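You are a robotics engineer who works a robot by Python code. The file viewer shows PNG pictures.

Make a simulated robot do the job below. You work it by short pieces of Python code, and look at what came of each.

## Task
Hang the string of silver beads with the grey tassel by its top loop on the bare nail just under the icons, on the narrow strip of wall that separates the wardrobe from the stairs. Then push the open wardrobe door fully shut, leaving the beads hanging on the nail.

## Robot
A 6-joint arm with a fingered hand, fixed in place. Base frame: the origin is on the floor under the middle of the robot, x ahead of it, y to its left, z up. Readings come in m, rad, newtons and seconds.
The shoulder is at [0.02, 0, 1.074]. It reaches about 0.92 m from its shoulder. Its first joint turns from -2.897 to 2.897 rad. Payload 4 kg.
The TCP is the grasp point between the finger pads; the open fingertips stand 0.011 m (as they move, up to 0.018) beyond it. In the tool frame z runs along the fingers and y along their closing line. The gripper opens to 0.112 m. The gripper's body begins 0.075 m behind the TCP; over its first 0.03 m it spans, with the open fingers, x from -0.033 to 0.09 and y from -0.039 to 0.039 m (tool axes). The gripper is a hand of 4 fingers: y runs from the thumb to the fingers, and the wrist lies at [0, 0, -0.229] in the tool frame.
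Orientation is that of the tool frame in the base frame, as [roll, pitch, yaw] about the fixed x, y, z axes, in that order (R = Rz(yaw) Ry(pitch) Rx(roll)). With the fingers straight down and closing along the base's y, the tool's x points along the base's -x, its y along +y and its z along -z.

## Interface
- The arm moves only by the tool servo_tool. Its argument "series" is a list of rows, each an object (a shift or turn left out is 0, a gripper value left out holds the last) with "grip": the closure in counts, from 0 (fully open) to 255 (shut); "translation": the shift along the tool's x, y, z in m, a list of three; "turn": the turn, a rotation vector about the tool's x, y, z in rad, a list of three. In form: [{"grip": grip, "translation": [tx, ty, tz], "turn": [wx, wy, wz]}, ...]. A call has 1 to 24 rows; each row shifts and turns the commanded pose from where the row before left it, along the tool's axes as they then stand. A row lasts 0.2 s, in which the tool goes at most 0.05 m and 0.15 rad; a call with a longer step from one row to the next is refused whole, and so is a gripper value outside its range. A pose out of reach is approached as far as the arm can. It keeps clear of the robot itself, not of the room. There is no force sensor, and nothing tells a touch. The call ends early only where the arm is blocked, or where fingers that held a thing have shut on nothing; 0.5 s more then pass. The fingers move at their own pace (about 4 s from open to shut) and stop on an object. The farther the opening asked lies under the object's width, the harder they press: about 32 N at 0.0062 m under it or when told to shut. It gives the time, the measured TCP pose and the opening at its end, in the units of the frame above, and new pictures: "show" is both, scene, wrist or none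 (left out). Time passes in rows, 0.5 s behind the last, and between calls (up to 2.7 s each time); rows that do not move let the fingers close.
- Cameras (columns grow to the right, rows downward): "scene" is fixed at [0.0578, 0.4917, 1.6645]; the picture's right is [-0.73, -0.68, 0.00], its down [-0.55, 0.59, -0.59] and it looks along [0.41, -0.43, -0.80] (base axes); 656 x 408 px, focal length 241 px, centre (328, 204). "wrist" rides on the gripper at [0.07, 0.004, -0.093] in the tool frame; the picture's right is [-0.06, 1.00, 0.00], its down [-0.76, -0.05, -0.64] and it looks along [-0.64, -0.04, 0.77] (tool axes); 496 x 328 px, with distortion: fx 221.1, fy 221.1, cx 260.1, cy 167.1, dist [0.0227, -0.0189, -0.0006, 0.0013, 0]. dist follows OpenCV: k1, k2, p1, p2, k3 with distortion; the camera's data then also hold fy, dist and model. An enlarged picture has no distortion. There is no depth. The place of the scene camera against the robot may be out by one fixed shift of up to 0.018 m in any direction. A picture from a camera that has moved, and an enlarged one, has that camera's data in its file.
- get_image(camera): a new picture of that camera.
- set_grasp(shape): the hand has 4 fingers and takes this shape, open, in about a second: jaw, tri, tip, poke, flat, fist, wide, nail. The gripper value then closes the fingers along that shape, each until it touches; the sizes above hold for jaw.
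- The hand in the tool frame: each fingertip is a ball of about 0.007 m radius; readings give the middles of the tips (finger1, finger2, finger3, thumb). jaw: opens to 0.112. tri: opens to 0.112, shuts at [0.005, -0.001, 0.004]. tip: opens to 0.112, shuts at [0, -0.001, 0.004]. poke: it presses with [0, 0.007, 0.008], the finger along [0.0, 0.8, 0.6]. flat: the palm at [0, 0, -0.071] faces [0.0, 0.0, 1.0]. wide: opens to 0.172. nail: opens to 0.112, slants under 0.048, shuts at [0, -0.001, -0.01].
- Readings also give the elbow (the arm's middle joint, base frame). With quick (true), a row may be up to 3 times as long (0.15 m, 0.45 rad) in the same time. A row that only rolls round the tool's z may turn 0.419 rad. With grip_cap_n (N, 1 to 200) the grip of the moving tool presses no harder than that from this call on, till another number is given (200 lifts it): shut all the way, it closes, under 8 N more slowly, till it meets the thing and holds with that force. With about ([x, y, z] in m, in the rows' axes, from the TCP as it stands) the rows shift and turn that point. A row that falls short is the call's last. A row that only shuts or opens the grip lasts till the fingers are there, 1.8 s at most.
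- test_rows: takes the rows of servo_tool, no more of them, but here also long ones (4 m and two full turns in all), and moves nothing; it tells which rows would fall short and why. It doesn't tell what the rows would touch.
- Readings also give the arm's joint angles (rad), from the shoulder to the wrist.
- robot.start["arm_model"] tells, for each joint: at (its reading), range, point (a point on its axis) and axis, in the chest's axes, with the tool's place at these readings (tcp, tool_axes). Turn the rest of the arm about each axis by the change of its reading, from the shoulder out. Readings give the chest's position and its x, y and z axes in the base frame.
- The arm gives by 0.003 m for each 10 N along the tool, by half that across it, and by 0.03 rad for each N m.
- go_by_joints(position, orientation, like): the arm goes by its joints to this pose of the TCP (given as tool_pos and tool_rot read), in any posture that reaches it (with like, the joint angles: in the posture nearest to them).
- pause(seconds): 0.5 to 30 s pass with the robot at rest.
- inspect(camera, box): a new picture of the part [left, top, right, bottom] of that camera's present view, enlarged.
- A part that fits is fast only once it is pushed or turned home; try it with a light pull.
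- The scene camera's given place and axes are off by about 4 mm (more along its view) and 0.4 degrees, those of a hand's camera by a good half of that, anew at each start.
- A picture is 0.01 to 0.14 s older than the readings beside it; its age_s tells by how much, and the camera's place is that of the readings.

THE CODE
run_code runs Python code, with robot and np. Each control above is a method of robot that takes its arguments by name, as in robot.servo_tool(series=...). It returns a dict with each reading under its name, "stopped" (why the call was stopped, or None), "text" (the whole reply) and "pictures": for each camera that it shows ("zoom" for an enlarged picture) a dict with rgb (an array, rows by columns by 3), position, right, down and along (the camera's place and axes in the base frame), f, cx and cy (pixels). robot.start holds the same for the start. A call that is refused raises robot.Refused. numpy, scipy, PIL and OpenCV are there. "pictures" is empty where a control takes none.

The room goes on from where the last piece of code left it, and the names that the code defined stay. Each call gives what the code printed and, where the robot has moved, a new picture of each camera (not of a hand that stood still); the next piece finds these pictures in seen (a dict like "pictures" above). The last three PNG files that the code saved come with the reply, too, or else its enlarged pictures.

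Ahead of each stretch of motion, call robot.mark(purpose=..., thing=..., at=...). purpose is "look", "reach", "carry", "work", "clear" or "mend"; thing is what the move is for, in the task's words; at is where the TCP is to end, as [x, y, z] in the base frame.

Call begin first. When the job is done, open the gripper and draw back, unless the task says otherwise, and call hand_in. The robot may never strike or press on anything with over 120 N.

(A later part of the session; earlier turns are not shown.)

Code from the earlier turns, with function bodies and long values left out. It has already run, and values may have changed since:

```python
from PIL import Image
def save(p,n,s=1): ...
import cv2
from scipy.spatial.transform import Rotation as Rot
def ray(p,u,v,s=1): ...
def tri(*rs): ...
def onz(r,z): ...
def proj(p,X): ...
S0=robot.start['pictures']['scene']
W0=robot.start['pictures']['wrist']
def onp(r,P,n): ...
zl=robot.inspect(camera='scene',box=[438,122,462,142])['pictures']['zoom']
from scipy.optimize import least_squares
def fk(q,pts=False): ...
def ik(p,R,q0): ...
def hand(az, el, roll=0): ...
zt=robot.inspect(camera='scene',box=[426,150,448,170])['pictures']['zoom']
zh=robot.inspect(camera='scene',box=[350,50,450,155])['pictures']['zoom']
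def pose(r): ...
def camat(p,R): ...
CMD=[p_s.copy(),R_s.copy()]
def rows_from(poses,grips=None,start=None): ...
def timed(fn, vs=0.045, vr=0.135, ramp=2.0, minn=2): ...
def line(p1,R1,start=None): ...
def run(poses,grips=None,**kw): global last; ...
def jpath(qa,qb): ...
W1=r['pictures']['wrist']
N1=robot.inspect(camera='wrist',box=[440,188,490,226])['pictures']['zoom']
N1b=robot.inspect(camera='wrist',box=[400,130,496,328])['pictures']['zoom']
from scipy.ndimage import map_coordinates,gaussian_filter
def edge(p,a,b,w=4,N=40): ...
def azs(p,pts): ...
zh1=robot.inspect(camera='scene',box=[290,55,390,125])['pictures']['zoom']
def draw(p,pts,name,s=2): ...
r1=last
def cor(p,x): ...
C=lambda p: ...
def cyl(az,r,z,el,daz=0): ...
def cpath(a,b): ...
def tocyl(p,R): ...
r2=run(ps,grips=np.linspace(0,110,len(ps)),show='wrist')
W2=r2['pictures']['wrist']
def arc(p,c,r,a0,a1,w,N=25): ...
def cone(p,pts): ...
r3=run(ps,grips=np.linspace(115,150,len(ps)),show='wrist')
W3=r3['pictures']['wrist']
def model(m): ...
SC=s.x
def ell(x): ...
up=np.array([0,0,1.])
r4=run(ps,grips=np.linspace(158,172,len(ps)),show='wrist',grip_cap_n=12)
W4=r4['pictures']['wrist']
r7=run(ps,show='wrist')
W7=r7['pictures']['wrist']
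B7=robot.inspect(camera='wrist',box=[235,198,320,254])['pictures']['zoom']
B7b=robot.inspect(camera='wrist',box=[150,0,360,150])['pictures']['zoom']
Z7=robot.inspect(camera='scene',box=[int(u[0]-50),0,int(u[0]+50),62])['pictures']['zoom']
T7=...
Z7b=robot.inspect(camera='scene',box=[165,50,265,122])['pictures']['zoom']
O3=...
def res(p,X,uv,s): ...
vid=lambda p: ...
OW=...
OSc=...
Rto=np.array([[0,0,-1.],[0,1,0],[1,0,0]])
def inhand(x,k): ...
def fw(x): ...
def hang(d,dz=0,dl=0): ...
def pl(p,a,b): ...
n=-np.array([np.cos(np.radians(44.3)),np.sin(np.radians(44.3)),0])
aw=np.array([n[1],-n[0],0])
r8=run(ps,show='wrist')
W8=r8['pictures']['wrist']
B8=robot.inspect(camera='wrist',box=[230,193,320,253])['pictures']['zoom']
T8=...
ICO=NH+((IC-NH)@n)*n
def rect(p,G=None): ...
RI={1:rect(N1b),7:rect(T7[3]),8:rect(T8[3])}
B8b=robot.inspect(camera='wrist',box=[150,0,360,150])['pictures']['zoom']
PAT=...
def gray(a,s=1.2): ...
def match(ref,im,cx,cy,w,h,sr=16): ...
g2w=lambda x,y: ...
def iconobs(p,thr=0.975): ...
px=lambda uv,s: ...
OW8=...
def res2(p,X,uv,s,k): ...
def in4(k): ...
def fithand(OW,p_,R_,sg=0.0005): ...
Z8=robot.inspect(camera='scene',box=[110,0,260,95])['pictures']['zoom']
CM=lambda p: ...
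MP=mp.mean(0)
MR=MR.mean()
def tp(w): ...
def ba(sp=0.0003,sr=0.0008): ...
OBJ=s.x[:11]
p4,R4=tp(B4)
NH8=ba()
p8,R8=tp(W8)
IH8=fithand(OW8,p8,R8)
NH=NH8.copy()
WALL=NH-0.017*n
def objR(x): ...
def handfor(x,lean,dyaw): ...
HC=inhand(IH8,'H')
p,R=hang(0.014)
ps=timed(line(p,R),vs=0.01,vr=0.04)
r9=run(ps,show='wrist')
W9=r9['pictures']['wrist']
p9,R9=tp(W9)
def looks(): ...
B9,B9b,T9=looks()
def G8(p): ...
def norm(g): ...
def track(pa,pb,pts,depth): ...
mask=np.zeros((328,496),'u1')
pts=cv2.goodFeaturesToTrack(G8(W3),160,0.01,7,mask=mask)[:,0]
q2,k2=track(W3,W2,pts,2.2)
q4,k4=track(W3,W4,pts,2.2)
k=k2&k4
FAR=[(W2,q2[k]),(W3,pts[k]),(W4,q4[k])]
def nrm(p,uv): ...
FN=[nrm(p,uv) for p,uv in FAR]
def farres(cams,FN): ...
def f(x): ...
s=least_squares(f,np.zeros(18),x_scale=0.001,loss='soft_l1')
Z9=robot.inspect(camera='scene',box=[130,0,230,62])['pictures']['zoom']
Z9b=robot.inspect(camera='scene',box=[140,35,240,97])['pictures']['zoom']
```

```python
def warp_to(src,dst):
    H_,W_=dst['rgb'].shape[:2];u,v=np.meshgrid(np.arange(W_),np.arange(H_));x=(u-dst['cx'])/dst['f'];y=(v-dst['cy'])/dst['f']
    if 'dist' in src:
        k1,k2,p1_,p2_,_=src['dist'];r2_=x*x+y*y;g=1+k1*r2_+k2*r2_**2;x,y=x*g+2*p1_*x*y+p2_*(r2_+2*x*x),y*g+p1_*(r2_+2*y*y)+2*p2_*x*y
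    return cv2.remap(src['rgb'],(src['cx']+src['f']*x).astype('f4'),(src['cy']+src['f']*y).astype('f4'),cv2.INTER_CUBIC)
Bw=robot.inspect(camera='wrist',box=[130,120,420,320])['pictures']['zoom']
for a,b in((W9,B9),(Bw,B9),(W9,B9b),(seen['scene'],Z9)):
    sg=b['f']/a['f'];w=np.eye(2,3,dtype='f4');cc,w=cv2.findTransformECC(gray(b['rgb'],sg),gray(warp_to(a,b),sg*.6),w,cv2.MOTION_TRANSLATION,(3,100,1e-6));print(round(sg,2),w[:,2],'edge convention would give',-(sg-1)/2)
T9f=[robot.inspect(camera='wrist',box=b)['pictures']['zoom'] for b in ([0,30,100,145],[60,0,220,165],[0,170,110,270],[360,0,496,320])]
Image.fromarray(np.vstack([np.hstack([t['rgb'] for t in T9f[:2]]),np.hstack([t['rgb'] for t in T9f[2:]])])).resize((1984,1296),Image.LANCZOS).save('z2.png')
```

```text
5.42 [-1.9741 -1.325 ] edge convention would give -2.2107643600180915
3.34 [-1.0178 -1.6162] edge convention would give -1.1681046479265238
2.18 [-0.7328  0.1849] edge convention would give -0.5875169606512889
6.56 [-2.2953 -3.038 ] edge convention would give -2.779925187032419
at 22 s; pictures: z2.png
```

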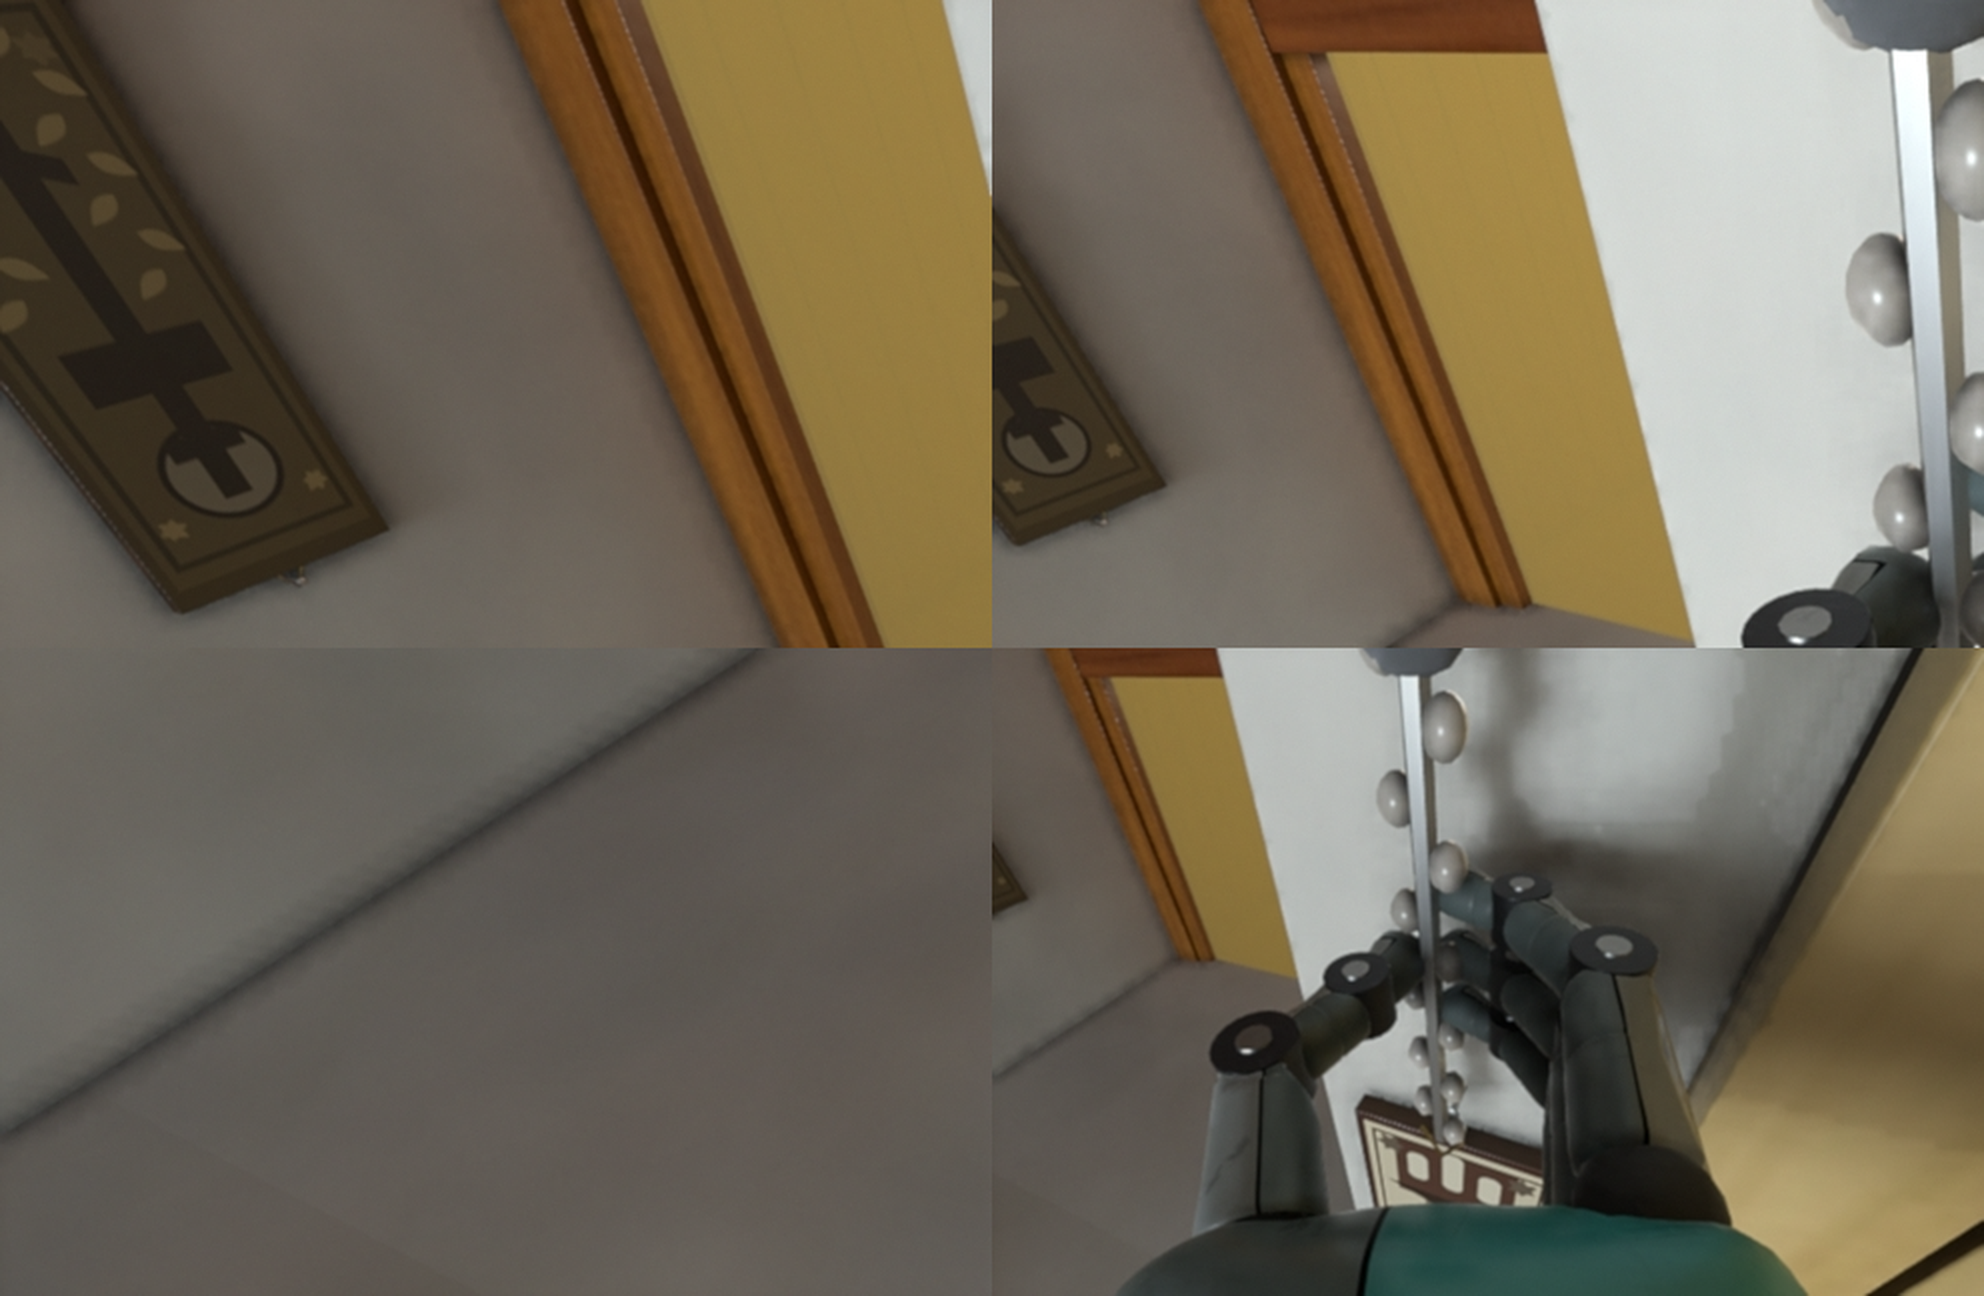

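```python
def nx(p,uv,s=1):
    u=(np.array(uv,float)+.5)/s;d=ray(p,*u)[1];return np.array([d@p['right'],d@p['down']])/(d@p['along'])
WV={0:W0,1:W1,2:W2,3:W3,4:W4,7:W7,8:W8,9:W9};RD={0:robot.start,1:r1,2:r2,3:r3,4:r4,7:r7,8:r8,9:r9}
OB=[]  # (camera, kind, view, key, xy, sigma)
def add(cam,kind,view,p,d,s,sg):
    for k,uv in d.items(): OB.append((cam,kind,view,k,nx(p,uv,s),sg/(s*p['f'])))
HK=['sA','dT','dB','dZ','ntb','ntf','ftf','ftb','nbb','sB','cb','cf']
add('S','hand',0,zh,dict(zip(HK,[(657,234),(631,323),(679,322),(657,333)])),2,2)
add('S','hand',1,zh1,dict(zip(HK,[(729,414),(687,297),(660,353),(663,319),(751,160),(647,127),(690,111),(789,143),(749,256),(805,290),(698,771),(648,692)])),2,2)
add('S','hand',7,Z7b,dict(zip(HK,[(979,397),(890,267),(878,337),(867,297),(922,105),(785,72),(821,45),(960,78),(950,214),(1026,245),(1039,789),(958,709)])),2,2)
add('S','hand',8,Z8,dict(zip(HK,[(848,385),(767,270),(759,333),(748,299),(784,116),(667,92),(702,73),(820,97),(818,223),(886,253),(953,780),(879,710)])),2,2)
add('S','hand',9,Z9,dict(zip(HK,[(884,500),(748,335),(742,437),(723,384),(742,82),(568,72),(619,41),(797,51),(814,256),(922,286)])),2,2.5)
add('S','hand',9,Z9b,dict(cb=(1002,670),cf=(878,570)),2,2.5)
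add('S','tip',0,zh,dict(enumerate([(481,741),(428,711),(379,684),(660,533)])),2,6);add('S','tip',1,zh1,dict(enumerate([(215,420),(203,341),(192,257),(576,165)])),2,6)
add('S','stand',None,zl,{'apex':(752,255),'L':(627,360),'R':(779,359),0:(630,407),2:(553,566),4:(481,719)},2,4);add('S','stand',None,zt,{8:(757,114),10:(692,251)},2,4)
for p,k,uv,s_ in O3: add([2,3,4][vid(p)],'stand',None,p,{k:uv},s_,2 if(isinstance(k,str) or k%2==0) else 3.5)
OW9=[(B9,'R',(329,470)),(B9,'L',(602,581)),(B9,'apex',(469,660)),(B9,0,(551,485)),(B9,2,(544,197)),(B9,1,(356,284)),(B9b,10,(675,197)),(B9b,9,(548,392)),(B9b,8,(686,577)),(B9b,7,(577,695))]
for v,L in((7,OW),(8,OW8),(9,OW9)):
    for p,k,uv in L: add(v,'held',v,p,{k:uv},2.5,2 if(isinstance(k,str) or k%2==0) else 3.5)
for p,k,uv in OSc: add('S','held',7,p,{k:uv},2,2)
add('S','held',8,Z8,{4:(411,157),10:(584,544)},2,2);add('S','held',9,Z9,{4:(230,251)},2,2);add('S','held',9,Z9b,{10:(425,375)},2,2)
add(7,'far',0,T7[0],dict(a=(380,544),b=(478,496),l1=(217,154),l5=(307,285),lL=(252,379),c=(533,532),c2=(391,611)),2,1.5)
add(8,'far',0,T8[0],dict(a=(256,575),b=(366,525),l1=(53,141),l5=(163,289),lL=(101,389),c=(431,566),c2=(269,647)),2,1.5)
add(9,'far',0,T9f[0],dict(a=(174,531),b=(316,481),l5=(104,209),lL=(13,316),c=(388,528),c2=(183,613)),2,1.5)
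add(1,'far',0,W1,dict(c=(588,285),c2=(543,301),ft=(704,363),pl=(703,92),wc=(462,461)),2.5,1.5)
add(7,'far',0,T7[1],dict(ft=(510,605),pl=(284,43)),2,1.5);add(8,'far',0,T8[1],dict(ft=(512,584)),2,1.5);add(9,'far',0,T9f[1],dict(ft=(540,603),pl=(335,54)),2,1.5)
add(7,'far',0,T7[2],dict(wc=(437,452)),2,2);add(8,'far',0,T8[2],dict(wc=(243,452)),2,2)
add(1,'nail',0,N1,{0:(605.5,446)},2.5,1.5);add(7,'nail',0,B7,{0:(882,288)},2.5,1.2);add(8,'nail',0,B8,{0:(665.5,162)},2.5,1.2);add(9,'nail',0,B9,{0:(535.5,375)},2.5,3)
RI[9]=rect(T9);IV={1:N1b,7:T7[3],8:T8[3],9:T9}
PAT2={k:(8,)+v for k,v in PAT.items()};PAT2.update(winR=(9,401,500,36,70),starBL=(9,127,570,36,42),starBR=(9,476,575,38,26),winMb=(9,296,600,30,36),eaveR=(9,465,385,36,28))
for k,(rv,cx,cy,w,h) in PAT2.items():
    got=[]
    for v,p in IV.items():
        d,sc=match(gray(RI[rv],3 if v==1 else 1.2),gray(RI[v]),cx,cy,w,h)
        if sc>0.975: add(v,'icon',0,p,{k:proj(p,g2w(cx+d[0],cy+d[1]))},1,0.25);got.append(v)
    print(k,got,end='; ')
for cam,p,a,b in [('S',S0,(147,3),(268,250)),('S',Z7,(20,4),(211,402)),(0,W0,(307,104),(346,205)),(1,W1,(493,10),(434,147)),(7,B7b,(158,4),(204,295)),(7,B7,(67,4),(119,318)),(8,B8b,(51,4),(141,316)),(9,B9b,(25,4),(103,318))]:
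    e=edge(p,a,b,N=60);X=np.array([nx(p,u) for u in e]);c=np.polyfit(X[:,1],X[:,0],1);k=np.abs(np.polyval(c,X[:,1])-X[:,0])<1/p['f'];c=np.polyfit(X[k,1],X[k,0],1)
    for y in(X[0,1],X[-1,1]): OB.append((cam,'edge',0,0,np.array([np.polyval(c,y),y]),0.35/p['f']))
def solve(held=(7,8,9),init=None,sp=0.0006,sr=0.0025):
    TP={v:tp(w) for v,w in WV.items()};FK_={k for o in OB if o[1]=='far' for k in[o[3]]}
    X0={'S':SC.copy(),'m':np.zeros(6),'mod':OBJ[6:].copy(),'st':OBJ[:6].copy(),'nail':NH.copy(),'pl':np.zeros(3),'edge':np.array([0.805,0.268])}
    for v in WV:X0['D',v]=np.zeros(6)
    for v in held:X0['ih',v]=IH8.copy()
    for k in HK:X0['h',k]=np.array([0,0.02,-0.11])
    for k in PAT2:X0['i',k]=np.zeros(2)
    for k in FK_:
        o=[o for o in OB if o[1]=='far' and o[3]==k][0];w=WV[o[0]];X0['f',k]=w['position']+1.2*(w['along']+o[4][0]*w['right']+o[4][1]*w['down'])
    if init: X0.update({k:v for k,v in init.items() if k in X0})
    ks=list(X0);ix=np.cumsum([0]+[len(X0[k]) for k in ks]);un=lambda x:{k:x[a:b] for k,a,b in zip(ks,ix,ix[1:])}
    rv=lambda w:cv2.Rodrigues(np.array(w,float))[0];MRm=MR.as_matrix();SR=CM(S0).as_matrix()
    def state(X):
        T={}
        for v,(p,R) in TP.items():
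            d=X['D',v];R2_=R@rv(d[3:]);piv=np.array([0,0,-0.15]);T[v]=(p+R@piv-R2_@piv+d[:3],R2_)
        Cs={v:(p+R@(MP+MRm@X['m'][:3]),R@MRm@rv(X['m'][3:])) for v,(p,R) in T.items()};Cs['S']=(S0['position']+X['S'][:3],rv(X['S'][3:])@SR)
        Mo=model(X['mod']);Mo['H']=np.array([0,0,0.34*X['mod'][3]]);Mo['G']=Mo[6]*[1,0,1];RI_={v:objR(X['ih',v]) for v in held}
        ih=lambda v,k:X['ih',v][:3]+RI_[v]@(Mo[k]*[1,X['ih',v][6],1])
        return T,Cs,Mo,ih
    def f(x):
        X=un(x);T,Cs,Mo,ih=state(X);Rs=Rot.from_euler('xyz',X['st'][3:]).as_matrix();o=[]
        for cam,kind,v,k,xy,sg in OB:
            cp,cR=Cs[cam]
            if kind=='edge':
                nn=cR.T@np.array([X['edge'][1]-cp[1],cp[0]-X['edge'][0],0]);o+=[(nn[0]*xy[0]+nn[1]*xy[1]+nn[2])/np.hypot(nn[0],nn[1])/sg,0];continue
            if kind=='hand':P=T[v][0]+T[v][1]@X['h',k]
            elif kind=='tip':P=T[v][0]+T[v][1]@np.array(RD[v]['fingertips'][k])
            elif kind=='stand':P=X['st'][:3]+Rs@Mo[k]
            elif kind=='held':P=T[v][0]+T[v][1]@ih(v,k)
            elif kind=='far':P=X['f',k]
            elif kind=='nail':P=X['nail']
            else:
                P=g2w(*PAT2[k][1:3])+X['i',k][0]*aw+X['i',k][1]*up;P=P+n*(X['pl'][0]+X['pl'][1]*((P-ICO)@aw)+X['pl'][2]*(P[2]-1.65))
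            c=(P-cp)@cR;g=1/(1-(0.006/c[2])**2) if kind in('stand','held') and not isinstance(k,str) else 1
            o+=[(g*c[0]/c[2]-xy[0])/sg,(g*c[1]/c[2]-xy[1])/sg]
        pr=[X['S']/np.r_[[.011]*3,[.005]*3],X['m']/np.r_[.0015,.0015,.003,[.003]*3],X['pl'][1:]/0.02]+[X['D',v]/np.r_[[sp]*3,[sr]*3] for v in WV]+[X['i',k]/0.02 for k in PAT2]
        g4=T[4][1].T@(X['st'][:3]+Rs@Mo['G']-T[4][0])
        pr+=[(ih(v,'G')-g4)/0.001 for v in held]+[[(ih(7,'G')[2]-0.0035)/0.002]]
        return np.concatenate([o]+pr)
    s=least_squares(f,np.concatenate([X0[k] for k in ks]),x_scale='jac',loss='soft_l1',f_scale=2,max_nfev=25);X=un(s.x);cov=np.linalg.pinv(s.jac.T@s.jac,rcond=1e-14)
    def off(x,v):
        X=un(x);T,Cs,Mo,ih=state(X);d=T[v][0]+T[v][1]@ih(v,'H')-X['nail'];return np.array([d@n,d@aw,d[2]])*1000
    r=s.fun[:2*len(OB)].reshape(-1,2)
    print('\nrms',{kd:round(float(np.sqrt(np.mean([r[i]**2 for i,o in enumerate(OB) if o[1]==kd]))),2) for kd in {o[1] for o in OB}},[(o[:4],r[i].round(1)) for i,o in enumerate(OB) if np.abs(r[i]).max()>2.5])
    for k in ['S','m','mod','nail','pl','edge']+[('D',v) for v in WV]: print(k,(X[k]*1000).round(2))
    v=held[-1];J=np.array([(off(s.x+1e-6*e,v)-off(s.x,v))/1e-6 for e in np.eye(len(s.x))]).T
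    print('hole-nail out,left,up mm',off(s.x,v),'sd',np.sqrt(np.diag(J@cov@J.T)));return X,off(s.x,v)/1000,state(X)
XS,OF,ST=solve()
```

```text
cross [7, 8]; starR [7, 8]; domeL [1, 7, 8]; domeR [1, 7, 8]; roof [1, 7, 8]; winL [1, 7, 8, 9]; winM [1, 7, 8]; winMt [1, 7, 8, 9]; ringL [7, 8]; corner [8, 9]; eave [1, 8]; winR [1, 7, 9]; starBL [1, 9]; starBR [1, 7, 9]; winMb [9]; eaveR [1, 9]; 
rms {'tip': 2.93, 'held': 2.44, 'hand': 9.28, 'icon': 0.7, 'nail': 2.15, 'edge': 2.96, 'far': 7.22, 'stand': 1.15} [(('S', 'hand', 0, 'sA'), array([-14.1,   9.3])), (('S', 'hand', 0, 'dT'), array([-37.7, -23.1])), (('S', 'hand', 0, 'dB'), array([-52.4,  -6.5])), (('S', 'hand', 0, 'dZ'), array([-51.3, -17. ])), (('S', 'hand', 1, 'ntf'), array([3.2, 6.7])), (('S', 'hand', 1, 'ftf'), array([0.6, 7.8])), (('S', 'hand', 1, 'cf'), array([1.8, 3. ])), (('S', 'hand', 7, 'sA'), array([-0.9, -4.5])), (('S', 'hand', 7, 'ntb'), array([-0.3, -5.5])), (('S', 'hand', 7, 'ntf'), array([8.4, 7.9])), (('S', 'hand', 7, 'ftf'), array([10.8, 11.2])), (('S', 'hand', 7, 'sB'), array([-2.2, -4.2])), (('S', 'hand', 7, 'cf'), array([6.3, 5.1])), (('S', 'hand', 8, 'ntb'), array([-2.1, -3.6])), (('S', 'hand', 8, 'nbb'), array([-0.1,  2.7])), (('S', 'hand', 9, 'sA'), array([3.2, 2.5])), (('S', 'hand', 9, 'ntb'), array([-3.5, -5.5])), (('S', 'hand', 9, 'ntf'), array([-6. , -5.6])), (('S', 'hand', 9, 'ftf'), array([-5.5, -6.7])), (('S', 'hand', 9, 'cf'), array([-4.8, -4.4])), (('S', 'tip', 0, 0), array([5.2, 2.5])), (('S', 'tip', 0, 1), array([5.5, 2.7])), (('S', 'tip', 0, 2), array([5.1, 2.7])), (('S', 'tip', 0, 3), array([4.8, 1.4])), (('S', 'stand', None, 'L'), array([2.8, 0.5])), (('S', 'stand', None, 0), array([2.9, 0.6])), (('S', 'stand', None, 2), array([3.2, 0.1])), (('S', 'stand', None, 4), array([ 3.1,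 -0.3])), (('S', 'stand', None, 8), array([ 3.8, -1.7])), (('S', 'stand', None, 10), array([ 3.8, -2.2])), ((2, 'stand', None, 4), array([ 0.4, -2.6])), ((7, 'held', 7, 10), array([ 1.2, -4.2])), (('S', 'held', 7, 'apex'), array([0.3, 3. ])), (('S', 'held', 7, 10), array([ 0.2, -4.8])), (('S', 'held', 8, 4), array([-4. , -3.3])), (('S', 'held', 8, 10), array([-5.1, -6.5])), (('S', 'held', 9, 4), array([-7.7, -7.5])), (('S', 'held', 9, 10), array([ -7.7, -11.3])), ((7, 'far', 0, 'a'), array([-3.5,  0.5])), ((7, 'far', 0, 'l1'), array([-5.9, -2.3])), ((7, 'far', 0, 'l5'), array([-10.9,  -4.3])), ((7, 'far', 0, 'lL'), array([-13.2,  -4.4])), ((7, 'far', 0, 'c'), array([2.2, 2.5])), ((8, 'far', 0, 'l1'), array([14.6,  8.5])), ((1, 'far', 0, 'c'), array([ 4.4, -0.7])), ((1, 'far', 0, 'c2'), array([-3.1,  0.5])), ((1, 'far', 0, 'ft'), array([32.9,  2. ])), ((1, 'far', 0, 'pl'), array([10. ,  0.6])), ((1, 'far', 0, 'wc'), array([22.4, -1.4])), ((7, 'far', 0, 'ft'), array([14.4, 10.7])), ((7, 'far', 0, 'pl'), array([3.2, 0.4])), ((9, 'far', 0, 'pl'), array([-3.6, -8.8])), ((7, 'far', 0, 'wc'), array([7.2, 3.3])), ((8, 'far', 0, 'wc'), array([-20.1,  -1.3])), ((1, 'nail', 0, 0), array([ 5.2, -1.8])), ((1, 'edge', 0, 0), array([8.6, 0. ])), ((1, 'edge', 0, 0), array([4.4, 0. ])), ((7, 'edge', 0, 0), array([7.8, 0. ])), ((7, 'edge', 0, 0), array([2.7, 0. ])), ((7, 'edge', 0, 0), array([-3.,  0.])), ((8, 'edge', 0, 0), array([-2.9,  0. ])), ((9, 'edge', 0, 0), array([-7.1,  0. ])), ((9, 'edge', 0, 0), array([-5.8,  0. ]))]
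S [-7.09 -6.81 -9.08 -1.12 -3.98  2.54]
m [-0.04 -0.04 -0.3   0.16 -0.01 -0.65]
mod [13.71  6.89 10.76 16.62  8.25]
nail [ 736.82  317.79 1559.48]
pl [ 0.07 -1.14 -1.94]
edge [804.54 271.42]
('D', 0) [-9.91 -2.44 -0.85  0.46  0.38 -0.69]
('D', 1) [ 0.86  0.48  0.98 -0.79  1.33 -0.74]
('D', 2) [ 0.07  0.27 -0.14 -0.33  0.65  0.05]
('D', 3) [ 0.3   0.01 -0.13 -1.34  0.6  -0.58]
('D', 4) [-0.28 -0.15  0.15  1.86 -0.74  0.91]
('D', 7) [-0.01  0.27 -0.48  0.28  0.47  0.14]
('D', 8) [ 0.17 -0.22 -0.14  0.61  0.51  0.12]
('D', 9) [-0.27 -0.22  0.13  0.26 -0.69 -1.92]
hole-nail out,left,up mm [14.1748  0.4738  0.5171] sd [0.9101 0.3183 1.3207]
at 22 s; pictures: none, as the robot has not moved
```

```python
import scipy.optimize as so,time
def least_squares(f,x0,**kw):
    if kw.get('x_scale')=='jac':
        x=np.array(x0,float);lam=1e-3;r=f(x)
        for it in range(30):
            J=np.array([(f(x+1e-7*e)-r)/1e-7 for e in np.eye(len(x))]).T;A=J.T@J;g=J.T@r
            while lam<1e6:
                xn=x-np.linalg.solve(A+lam*np.diag(np.diag(A)),g);rn=f(xn)
                if rn@rn<r@r:break
                lam*=5
            dn=r@r-rn@rn
            if dn>0:x,r=xn,rn
            lam/=10
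            if dn<1e-3 and lam<1e-7:break
        return so.OptimizeResult(x=x,fun=r,jac=J)
    return so.least_squares(f,x0,**kw)
t=time.time();XS,OF,ST=solve(init=XS);print(time.time()-t)
```

```text
rms {'tip': 3.03, 'held': 1.17, 'hand': 2.02, 'icon': 0.64, 'nail': 0.99, 'edge': 0.99, 'far': 0.57, 'stand': 0.56} [(('S', 'hand', 0, 'dT'), array([ 3.8, -6.8])), (('S', 'hand', 0, 'dB'), array([-9.9,  6.6])), (('S', 'hand', 0, 'dZ'), array([-4.9,  1.7])), (('S', 'hand', 7, 'dT'), array([-4.2, -2.7])), (('S', 'hand', 7, 'dB'), array([-1.5, -3.5])), (('S', 'hand', 7, 'dZ'), array([-2.4, -3.2])), (('S', 'hand', 9, 'dT'), array([-0.1,  2.9])), (('S', 'hand', 9, 'dB'), array([6. , 2.8])), (('S', 'hand', 9, 'dZ'), array([4. , 2.8])), (('S', 'tip', 0, 0), array([ 4.5, -1.1])), (('S', 'tip', 0, 1), array([ 4.6, -0.9])), (('S', 'tip', 0, 2), array([ 4. , -0.9])), (('S', 'tip', 0, 3), array([ 3.8, -2.6])), (('S', 'tip', 1, 0), array([-1.8, -3.5])), (('S', 'tip', 1, 1), array([-1.4, -3.7])), (('S', 'tip', 1, 2), array([-1.6, -4.1])), (('S', 'tip', 1, 3), array([-1.5, -3.6])), ((7, 'held', 7, 10), array([0.1, 4. ])), ((9, 'held', 9, 10), array([ 0.9, -2.6])), (('S', 'held', 7, 'R'), array([ 0.2, -2.7])), (('S', 'held', 9, 4), array([-3.6, -2.8])), ((9, 'edge', 0, 0), array([-3.2,  0. ]))]
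S [  8.74  -5.17 -14.58   0.02   3.5  -14.81]
m [ -7.07  -7.75  -9.29   4.3  -10.02  -5.18]
mod [13.99  6.99 10.95 16.93  8.28]
nail [ 740.82  309.67 1548.63]
pl [  3.18  -5.12 -10.05]
edge [809.03 261.93]
('D', 0) [-2.63 -1.41  0.71 -2.37  1.24  3.15]
('D', 1) [ 2.07  2.24 -0.5  -1.38  0.44  3.25]
('D', 2) [ 0.56  0.62  0.55 -3.37 -1.57 -0.47]
('D', 3) [ 0.95 -0.06 -0.43 -2.38  1.27 -1.38]
('D', 4) [-0.13 -0.13 -0.48  0.39  0.93 -0.68]
('D', 7) [-1.24  0.2  -1.63  3.59 -0.71  0.21]
('D', 8) [-0.   -1.06  0.69  2.91  2.58 -1.09]
('D', 9) [ 0.3  -0.29  1.3   3.15  4.34 -3.5 ]
hole-nail out,left,up mm [13.6335  0.2281  2.5318] sd [0.5756 0.218  0.8235]
2.2076241970062256
at 22 s; pictures: none, as the robot has not moved
```

```python
OB=[o for o in OB if not(o[1]=='hand' and o[2]==0)]
XS,OF,ST=solve(init=XS)
_=solve(init=XS,sp=0.001,sr=0.004)
```

```text
rms {'tip': 0.46, 'held': 0.62, 'hand': 0.48, 'icon': 0.29, 'nail': 0.44, 'edge': 0.26, 'far': 0.37, 'stand': 0.52} []
S [-7.35 -6.07 -7.72  0.09 -4.21 -0.29]
m [-0.89  0.16 -4.49  1.74 -2.93 -0.97]
mod [13.95  6.97 10.91 16.91  8.23]
nail [ 735.11  315.56 1557.56]
pl [ 4.04  6.14 -2.54]
edge [806.15 269.34]
('D', 0) [-0.15 -0.13  0.13 -0.42  0.6  -0.48]
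('D', 1) [ 0.62  0.26  0.63 -0.35  1.9  -0.12]
('D', 2) [-0.27  0.97  0.41 -0.72 -0.8  -0.04]
('D', 3) [ 0.5  -0.25 -0.34 -0.79  1.12 -0.13]
('D', 4) [-0.25 -0.67 -0.21  1.34  0.98  0.73]
('D', 7) [ 0.08  0.95 -0.53  1.67 -2.01  1.55]
('D', 8) [ 0.1  -0.58  0.12  0.14  0.41  1.12]
('D', 9) [-0.6  -0.52 -0.14  0.23  0.14 -2.17]
hole-nail out,left,up mm [13.3892  0.0693  2.5382] sd [0.5684 0.2089 0.8206]

rms {'tip': 0.42, 'held': 0.62, 'hand': 0.47, 'icon': 0.29, 'nail': 0.44, 'edge': 0.25, 'far': 0.36, 'stand': 0.51} []
S [-6.87 -6.42 -7.18  0.34 -3.42 -0.2 ]
m [-1.05  0.13 -4.41  0.92 -2.45 -0.95]
mod [13.96  6.97 10.92 16.92  8.26]
nail [ 734.97  315.35 1557.5 ]
pl [ 4.38  6.34 -1.66]
edge [806.16 269.2 ]
('D', 0) [-0.18 -0.34  0.41 -0.51  0.64 -0.53]
('D', 1) [ 0.67  0.44  0.75  0.17  2.36 -0.02]
('D', 2) [-0.42  1.28  0.44 -0.96  0.03 -0.19]
('D', 3) [ 0.63 -0.33 -0.45 -0.46  0.84 -0.2 ]
('D', 4) [-0.17 -0.83 -0.25  1.22  0.82  0.79]
('D', 7) [ 0.11  0.99 -0.55  2.05 -1.94  1.73]
('D', 8) [ 0.07 -0.59  0.08  0.46  0.43  1.3 ]
('D', 9) [-0.68 -0.55 -0.22  0.59  0.17 -2.04]
hole-nail out,left,up mm [13.2753  0.0315  2.6957] sd [0.6053 0.2247 0.8753]
at 22 s; pictures: none, as the robot has not moved
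```

```python
base=CMD[0].copy()
way=[(0.0025,-0.0018),(0.0055,-0.0027),(0.0085,-0.0027),(0.0115,-0.0027),(0.0145,-0.0027),(0.0168,-0.0027)]
ps=[(base-a*n+b*up,CMD[1].copy()) for a,b in way]
robot.mark(purpose='carry',thing='string of silver beads',at=ps[-1][0].tolist())
r10=run(ps,show='wrist');W10=r10['pictures']['wrist'];p10,R10=tp(W10);d=(p10+R10@HC)-(p9+R9@HC);print('moved',d@n,d@aw,d[2])
B10,B10b,T10=looks();save(B10,'z1.png',2.5);save(B10b,'z2.png',2.5)
Z10=robot.inspect(camera='scene',box=[120,0,220,62])['pictures']['zoom'];save(Z10,'z3.png',2)
```

```text
t 23.1 pos [0.7317 0.315  1.4606] err [ 0.0021  0.0007 -0.0005] [-0.0003 -0.0017 -0.005 ] gap 0.0046 q [-0.415, 0.66, 0.0, 0.653, -0.003, 0.304, -1.621] None
moved -0.01740400712042014 5.304962314459851e-05 -0.0036125492853738006
at 23 s; pictures: scene, wrist, z1.png, z2.png, z3.png
```

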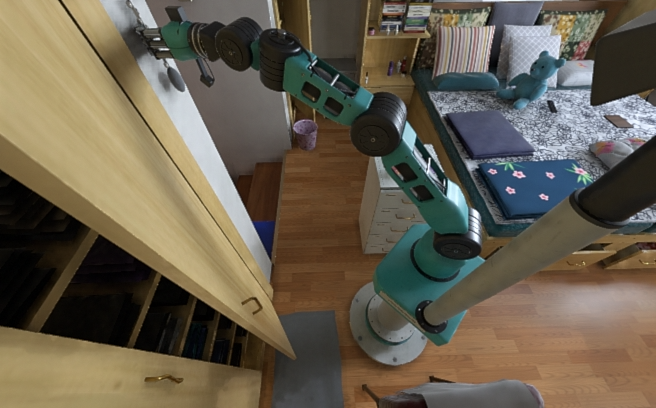

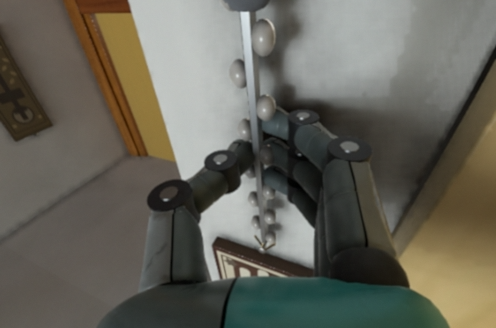

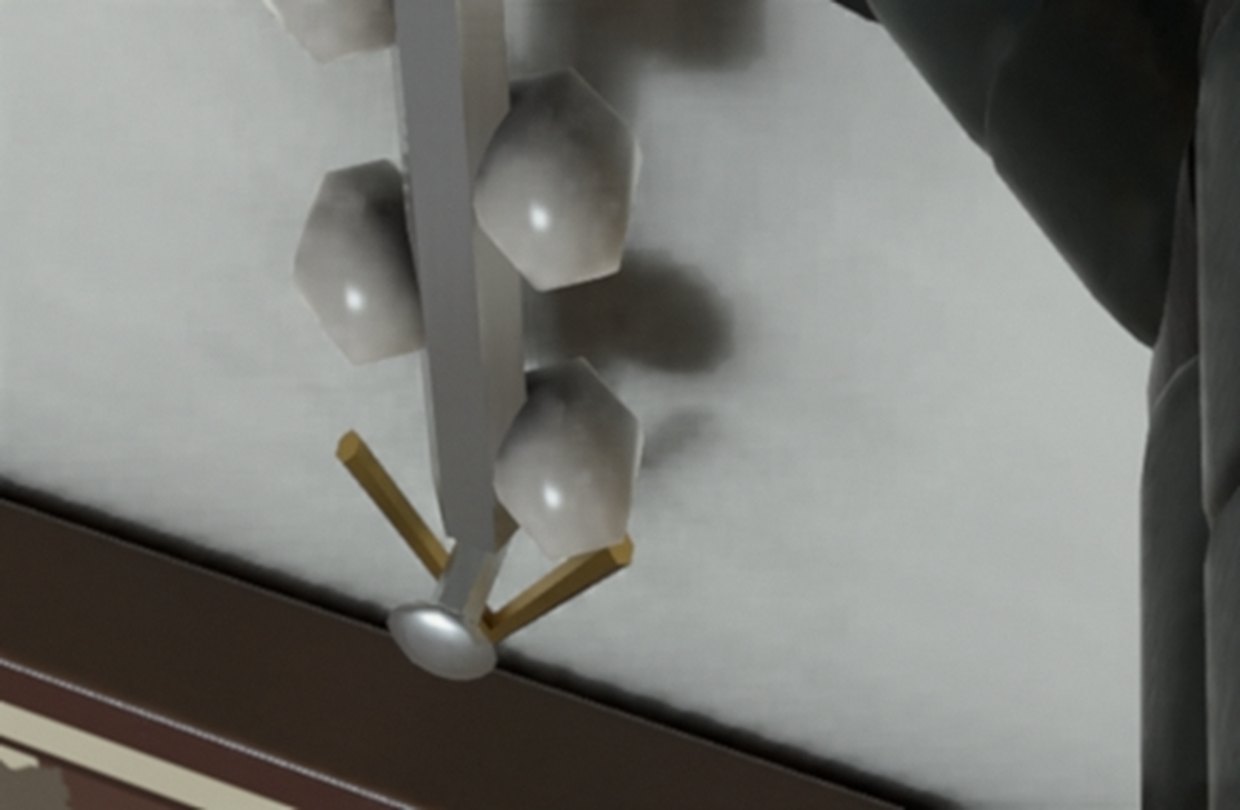

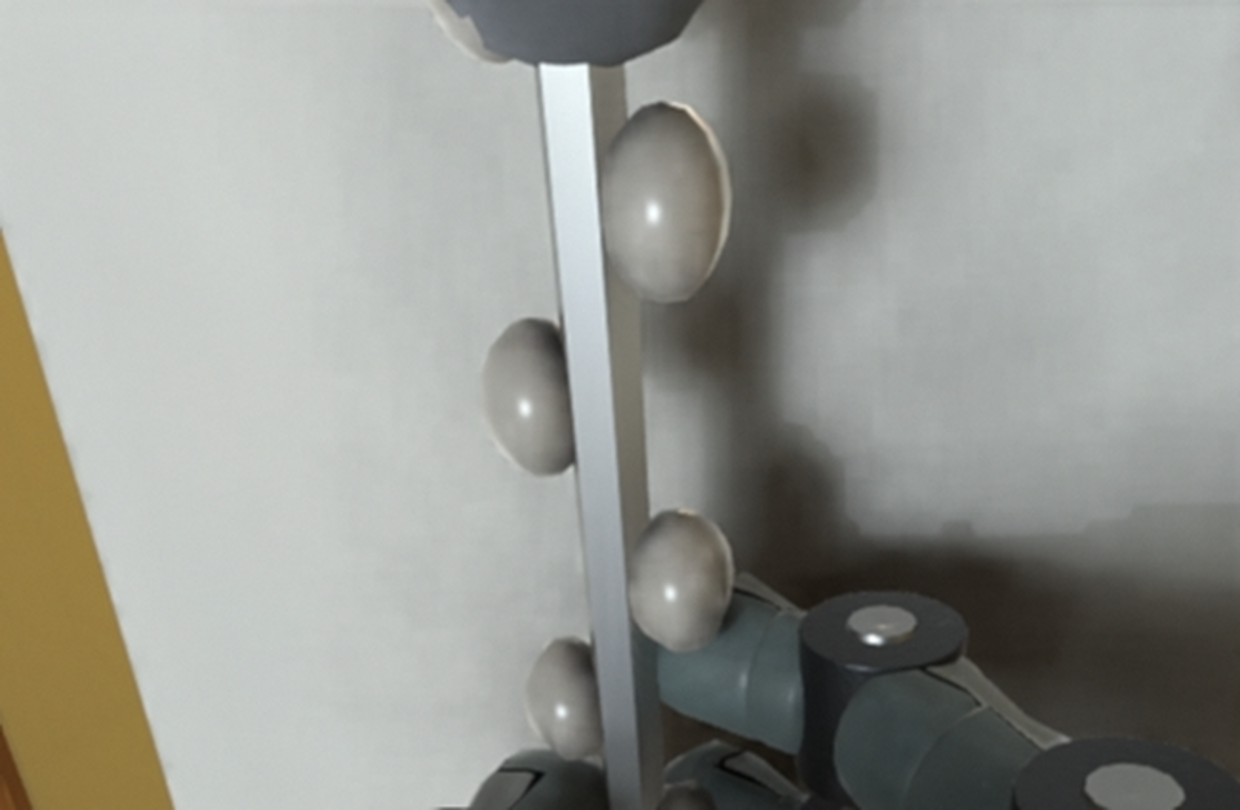

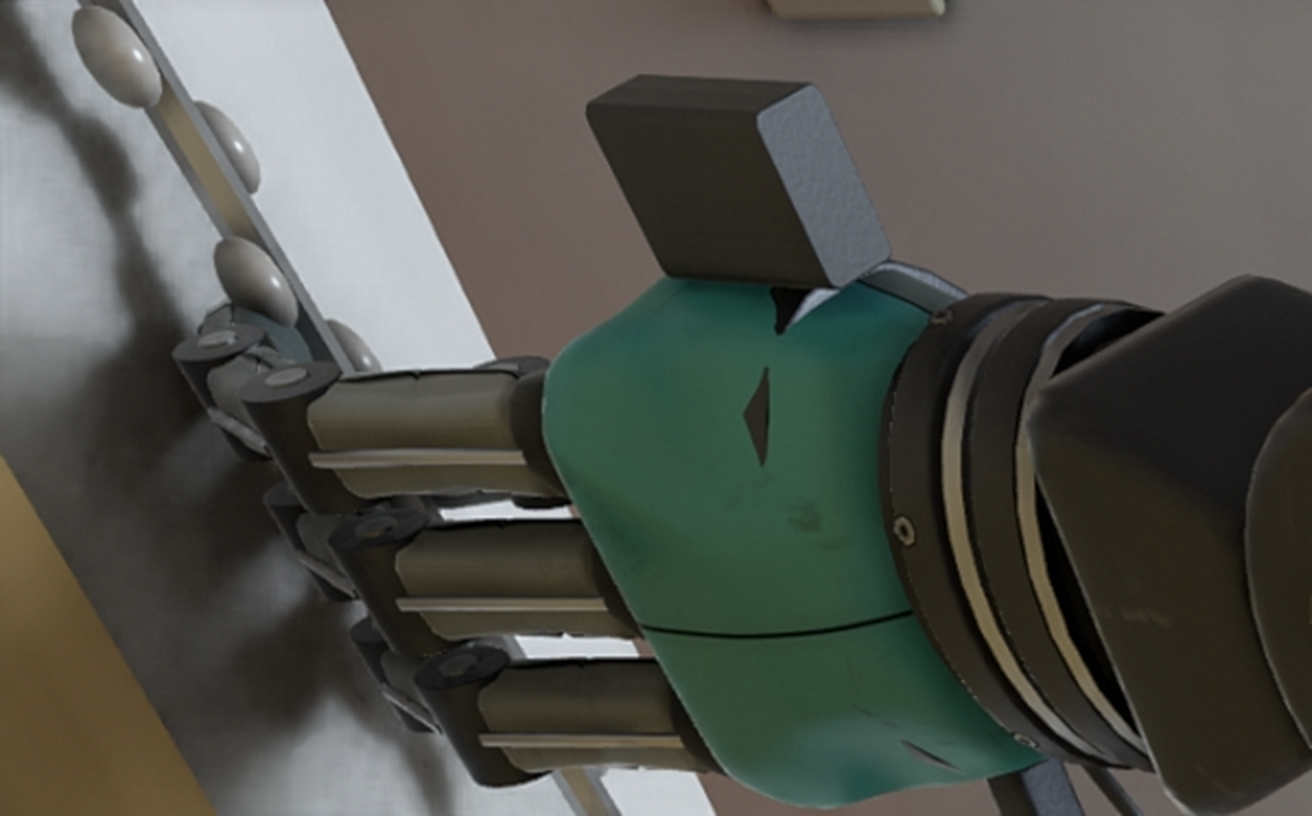

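```python
WV[10]=W10;RD[10]=r10
OW10=[(B10,'R',(348,447)),(B10,'L',(620,552)),(B10,'apex',(489,631)),(B10,0,(569,458)),(B10,2,(558,179)),(B10,1,(372,261)),(B10b,10,(666,202)),(B10b,9,(541,396)),(B10b,8,(682,579)),(B10b,7,(574,697))]
for p,k,uv in OW10: add(10,'held',10,p,{k:uv},2.5,2 if(isinstance(k,str) or k%2==0) else 3.5)
add(10,'nail',0,B10,{0:(442,641)},2.5,1.2);add('S','held',10,Z10,{2:(117,56),4:(256,281)},2,2)
add('S','hand',10,Z10,dict(zip(HK,[(903,530),(767,366),(762,467),(743,415),(759,118),(586,106),(638,75),(815,85),(834,288),(941,317)])),2,2.5)
XS,OF,ST=solve(held=(7,8,9,10),init=XS)
T_,Cs,Mo,ih=ST;pt,Rt=T_[10];WALLc=XS['nail']-0.017*n
print('tips to wall',[((pt+Rt@np.array(t)-WALLc)@n-0.007).round(4) for t in r10['fingertips']],'edge to head',(XS['nail']-np.r_[XS['edge'],0])@n)
print('obj axes',Rt@objR(XS['ih',10]),'tool y.n',Rt[:,1]@n)
```

```text
rms {'tip': 0.47, 'held': 0.61, 'hand': 0.46, 'icon': 0.28, 'nail': 0.39, 'edge': 0.26, 'far': 0.36, 'stand': 0.53} []
S [-7.55 -5.81 -7.72 -0.03 -4.44 -0.4 ]
m [-1.01  0.09 -4.41  1.69 -3.09 -1.18]
mod [13.95  6.97 10.91 16.87  8.27]
nail [ 735.34  315.52 1557.58]
pl [ 3.89  6.65 -2.62]
edge [806.5  269.34]
('D', 0) [-0.17 -0.13  0.11 -0.51  0.68 -0.49]
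('D', 1) [ 0.59  0.2   0.71 -0.52  2.14 -0.27]
('D', 2) [-0.27  1.    0.4  -0.77 -0.76  0.  ]
('D', 3) [ 0.5  -0.25 -0.34 -0.8   1.14 -0.07]
('D', 4) [-0.25 -0.69 -0.2   1.35  0.97  0.76]
('D', 7) [ 0.18  0.96 -0.44  1.33 -1.85  1.67]
('D', 8) [ 0.21 -0.58  0.2  -0.26  0.54  1.24]
('D', 9) [-0.5  -0.51 -0.08 -0.18  0.25 -2.05]
('D', 10) [-0.28  0.02 -0.29  1.6  -0.78 -0.39]
hole-nail out,left,up mm [-6.4743  0.487  -1.1484] sd [0.4968 0.2035 0.8232]
tips to wall [np.float64(0.0085), np.float64(0.0074), np.float64(0.0053), np.float64(0.0147)] edge to head 0.0186781411201375
obj axes [[ 0.6661 -0.7431  0.0647]
 [ 0.7396  0.6692  0.0725]
 [-0.0972 -0.0004  0.9953]] tool y.n -0.34463136228267965
at 23 s; pictures: none, as the robot has not moved
```

```python
base=CMD[0].copy()
ps=[(base+s*(-0.001*n-0.0003*aw-0.0045*up),CMD[1].copy()) for s in(0.4,0.8,1)]
robot.mark(purpose='carry',thing='string of silver beads',at=ps[-1][0].tolist())
r11=run(ps,show='wrist');p11,R11=tp(r11['pictures']['wrist']);d=(p11+R11@HC)-(p10+R10@HC);print('moved',d@n,d@aw,d[2])
B11,B11b,T11=looks();save(B11,'z1.png',2.5)
```

```text
t 24.0 pos [0.7316 0.3148 1.4579] err [ 0.0011 -0.      0.0013] [ 0.0007 -0.0063 -0.0023] gap 0.0046 q [-0.415, 0.653, 0.0, 0.679, -0.002, 0.283, -1.621] None
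moved 0.00023092095265462976 -0.00033785226412882003 -0.0037744503878707203
at 24 s; pictures: scene, wrist, z1.png
```

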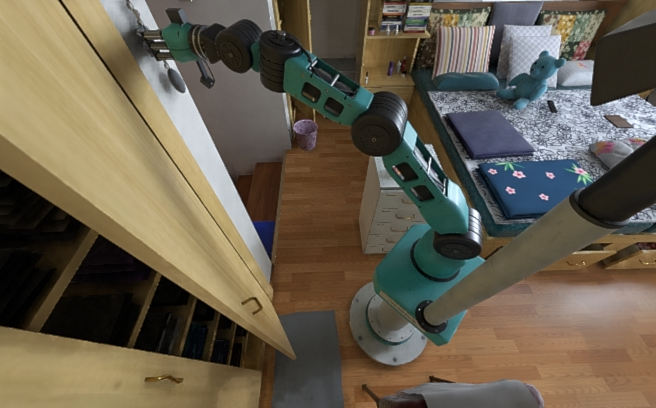

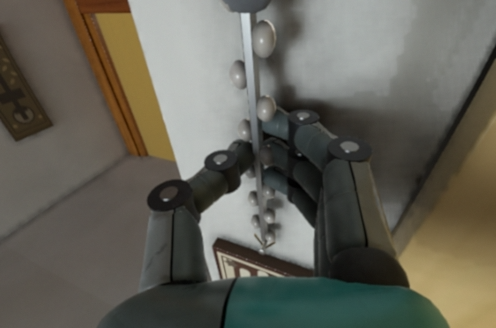

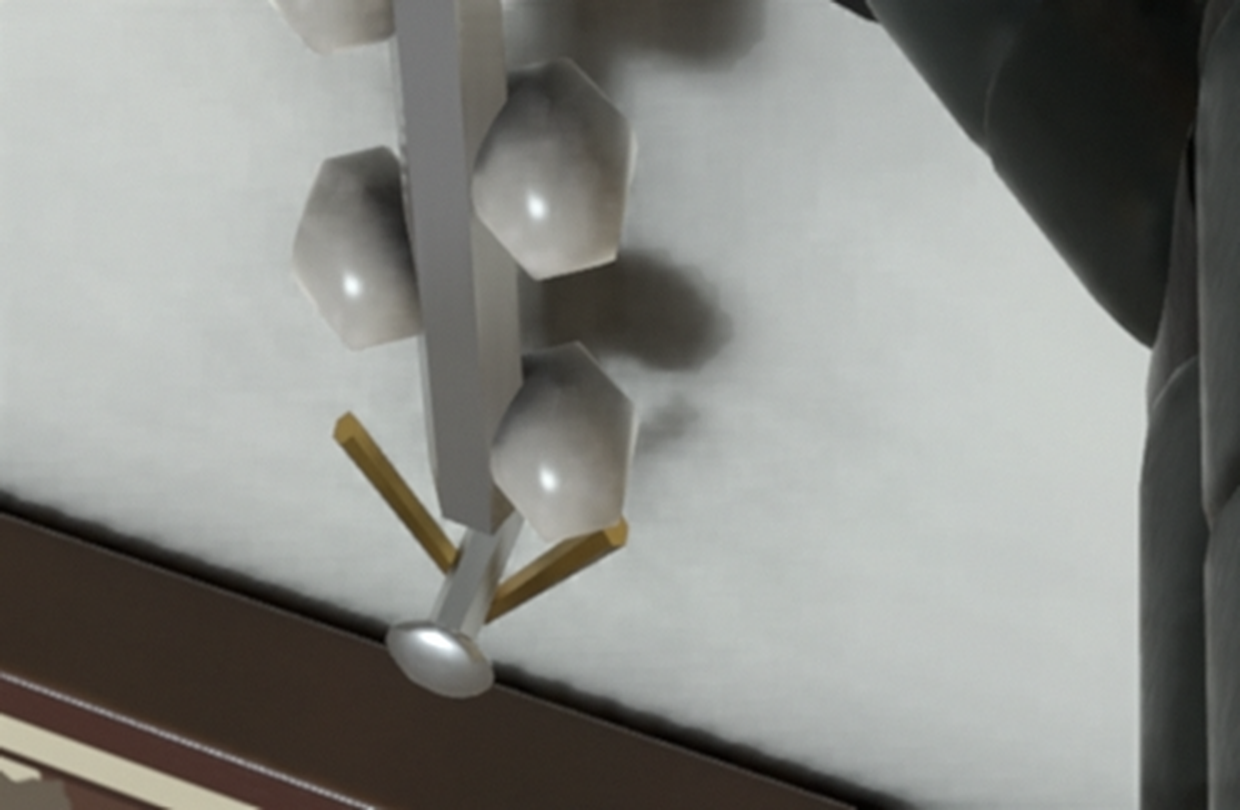

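```python
robot.mark(purpose='clear',thing='string of silver beads',at=(CMD[0]+0.07*n).tolist())
r12=run([tuple(CMD)],grips=[208],show='wrist');print(r12['fingertips'])
B12,B12b,T12=looks();save(B12,'z1.png',2.5)
save(robot.inspect(camera='wrist',box=[130,0,400,280])['pictures']['zoom'],'z2.png',2.5)
```

```text
t 25.4 pos [0.7319 0.3158 1.4563] err [ 0.0014  0.001  -0.0003] [-0.0003 -0.0033 -0.0037] gap 0.0228 q [-0.417, 0.656, 0.0, 0.674, -0.002, 0.286, -1.623] None
[[0.0196, 0.0175, 0.0043], [-0.0002, 0.0174, 0.0037], [-0.0192, 0.017, 0.0038], [0.0002, -0.019, 0.0035]]
at 25 s; pictures: scene, wrist, z1.png, z2.png
```

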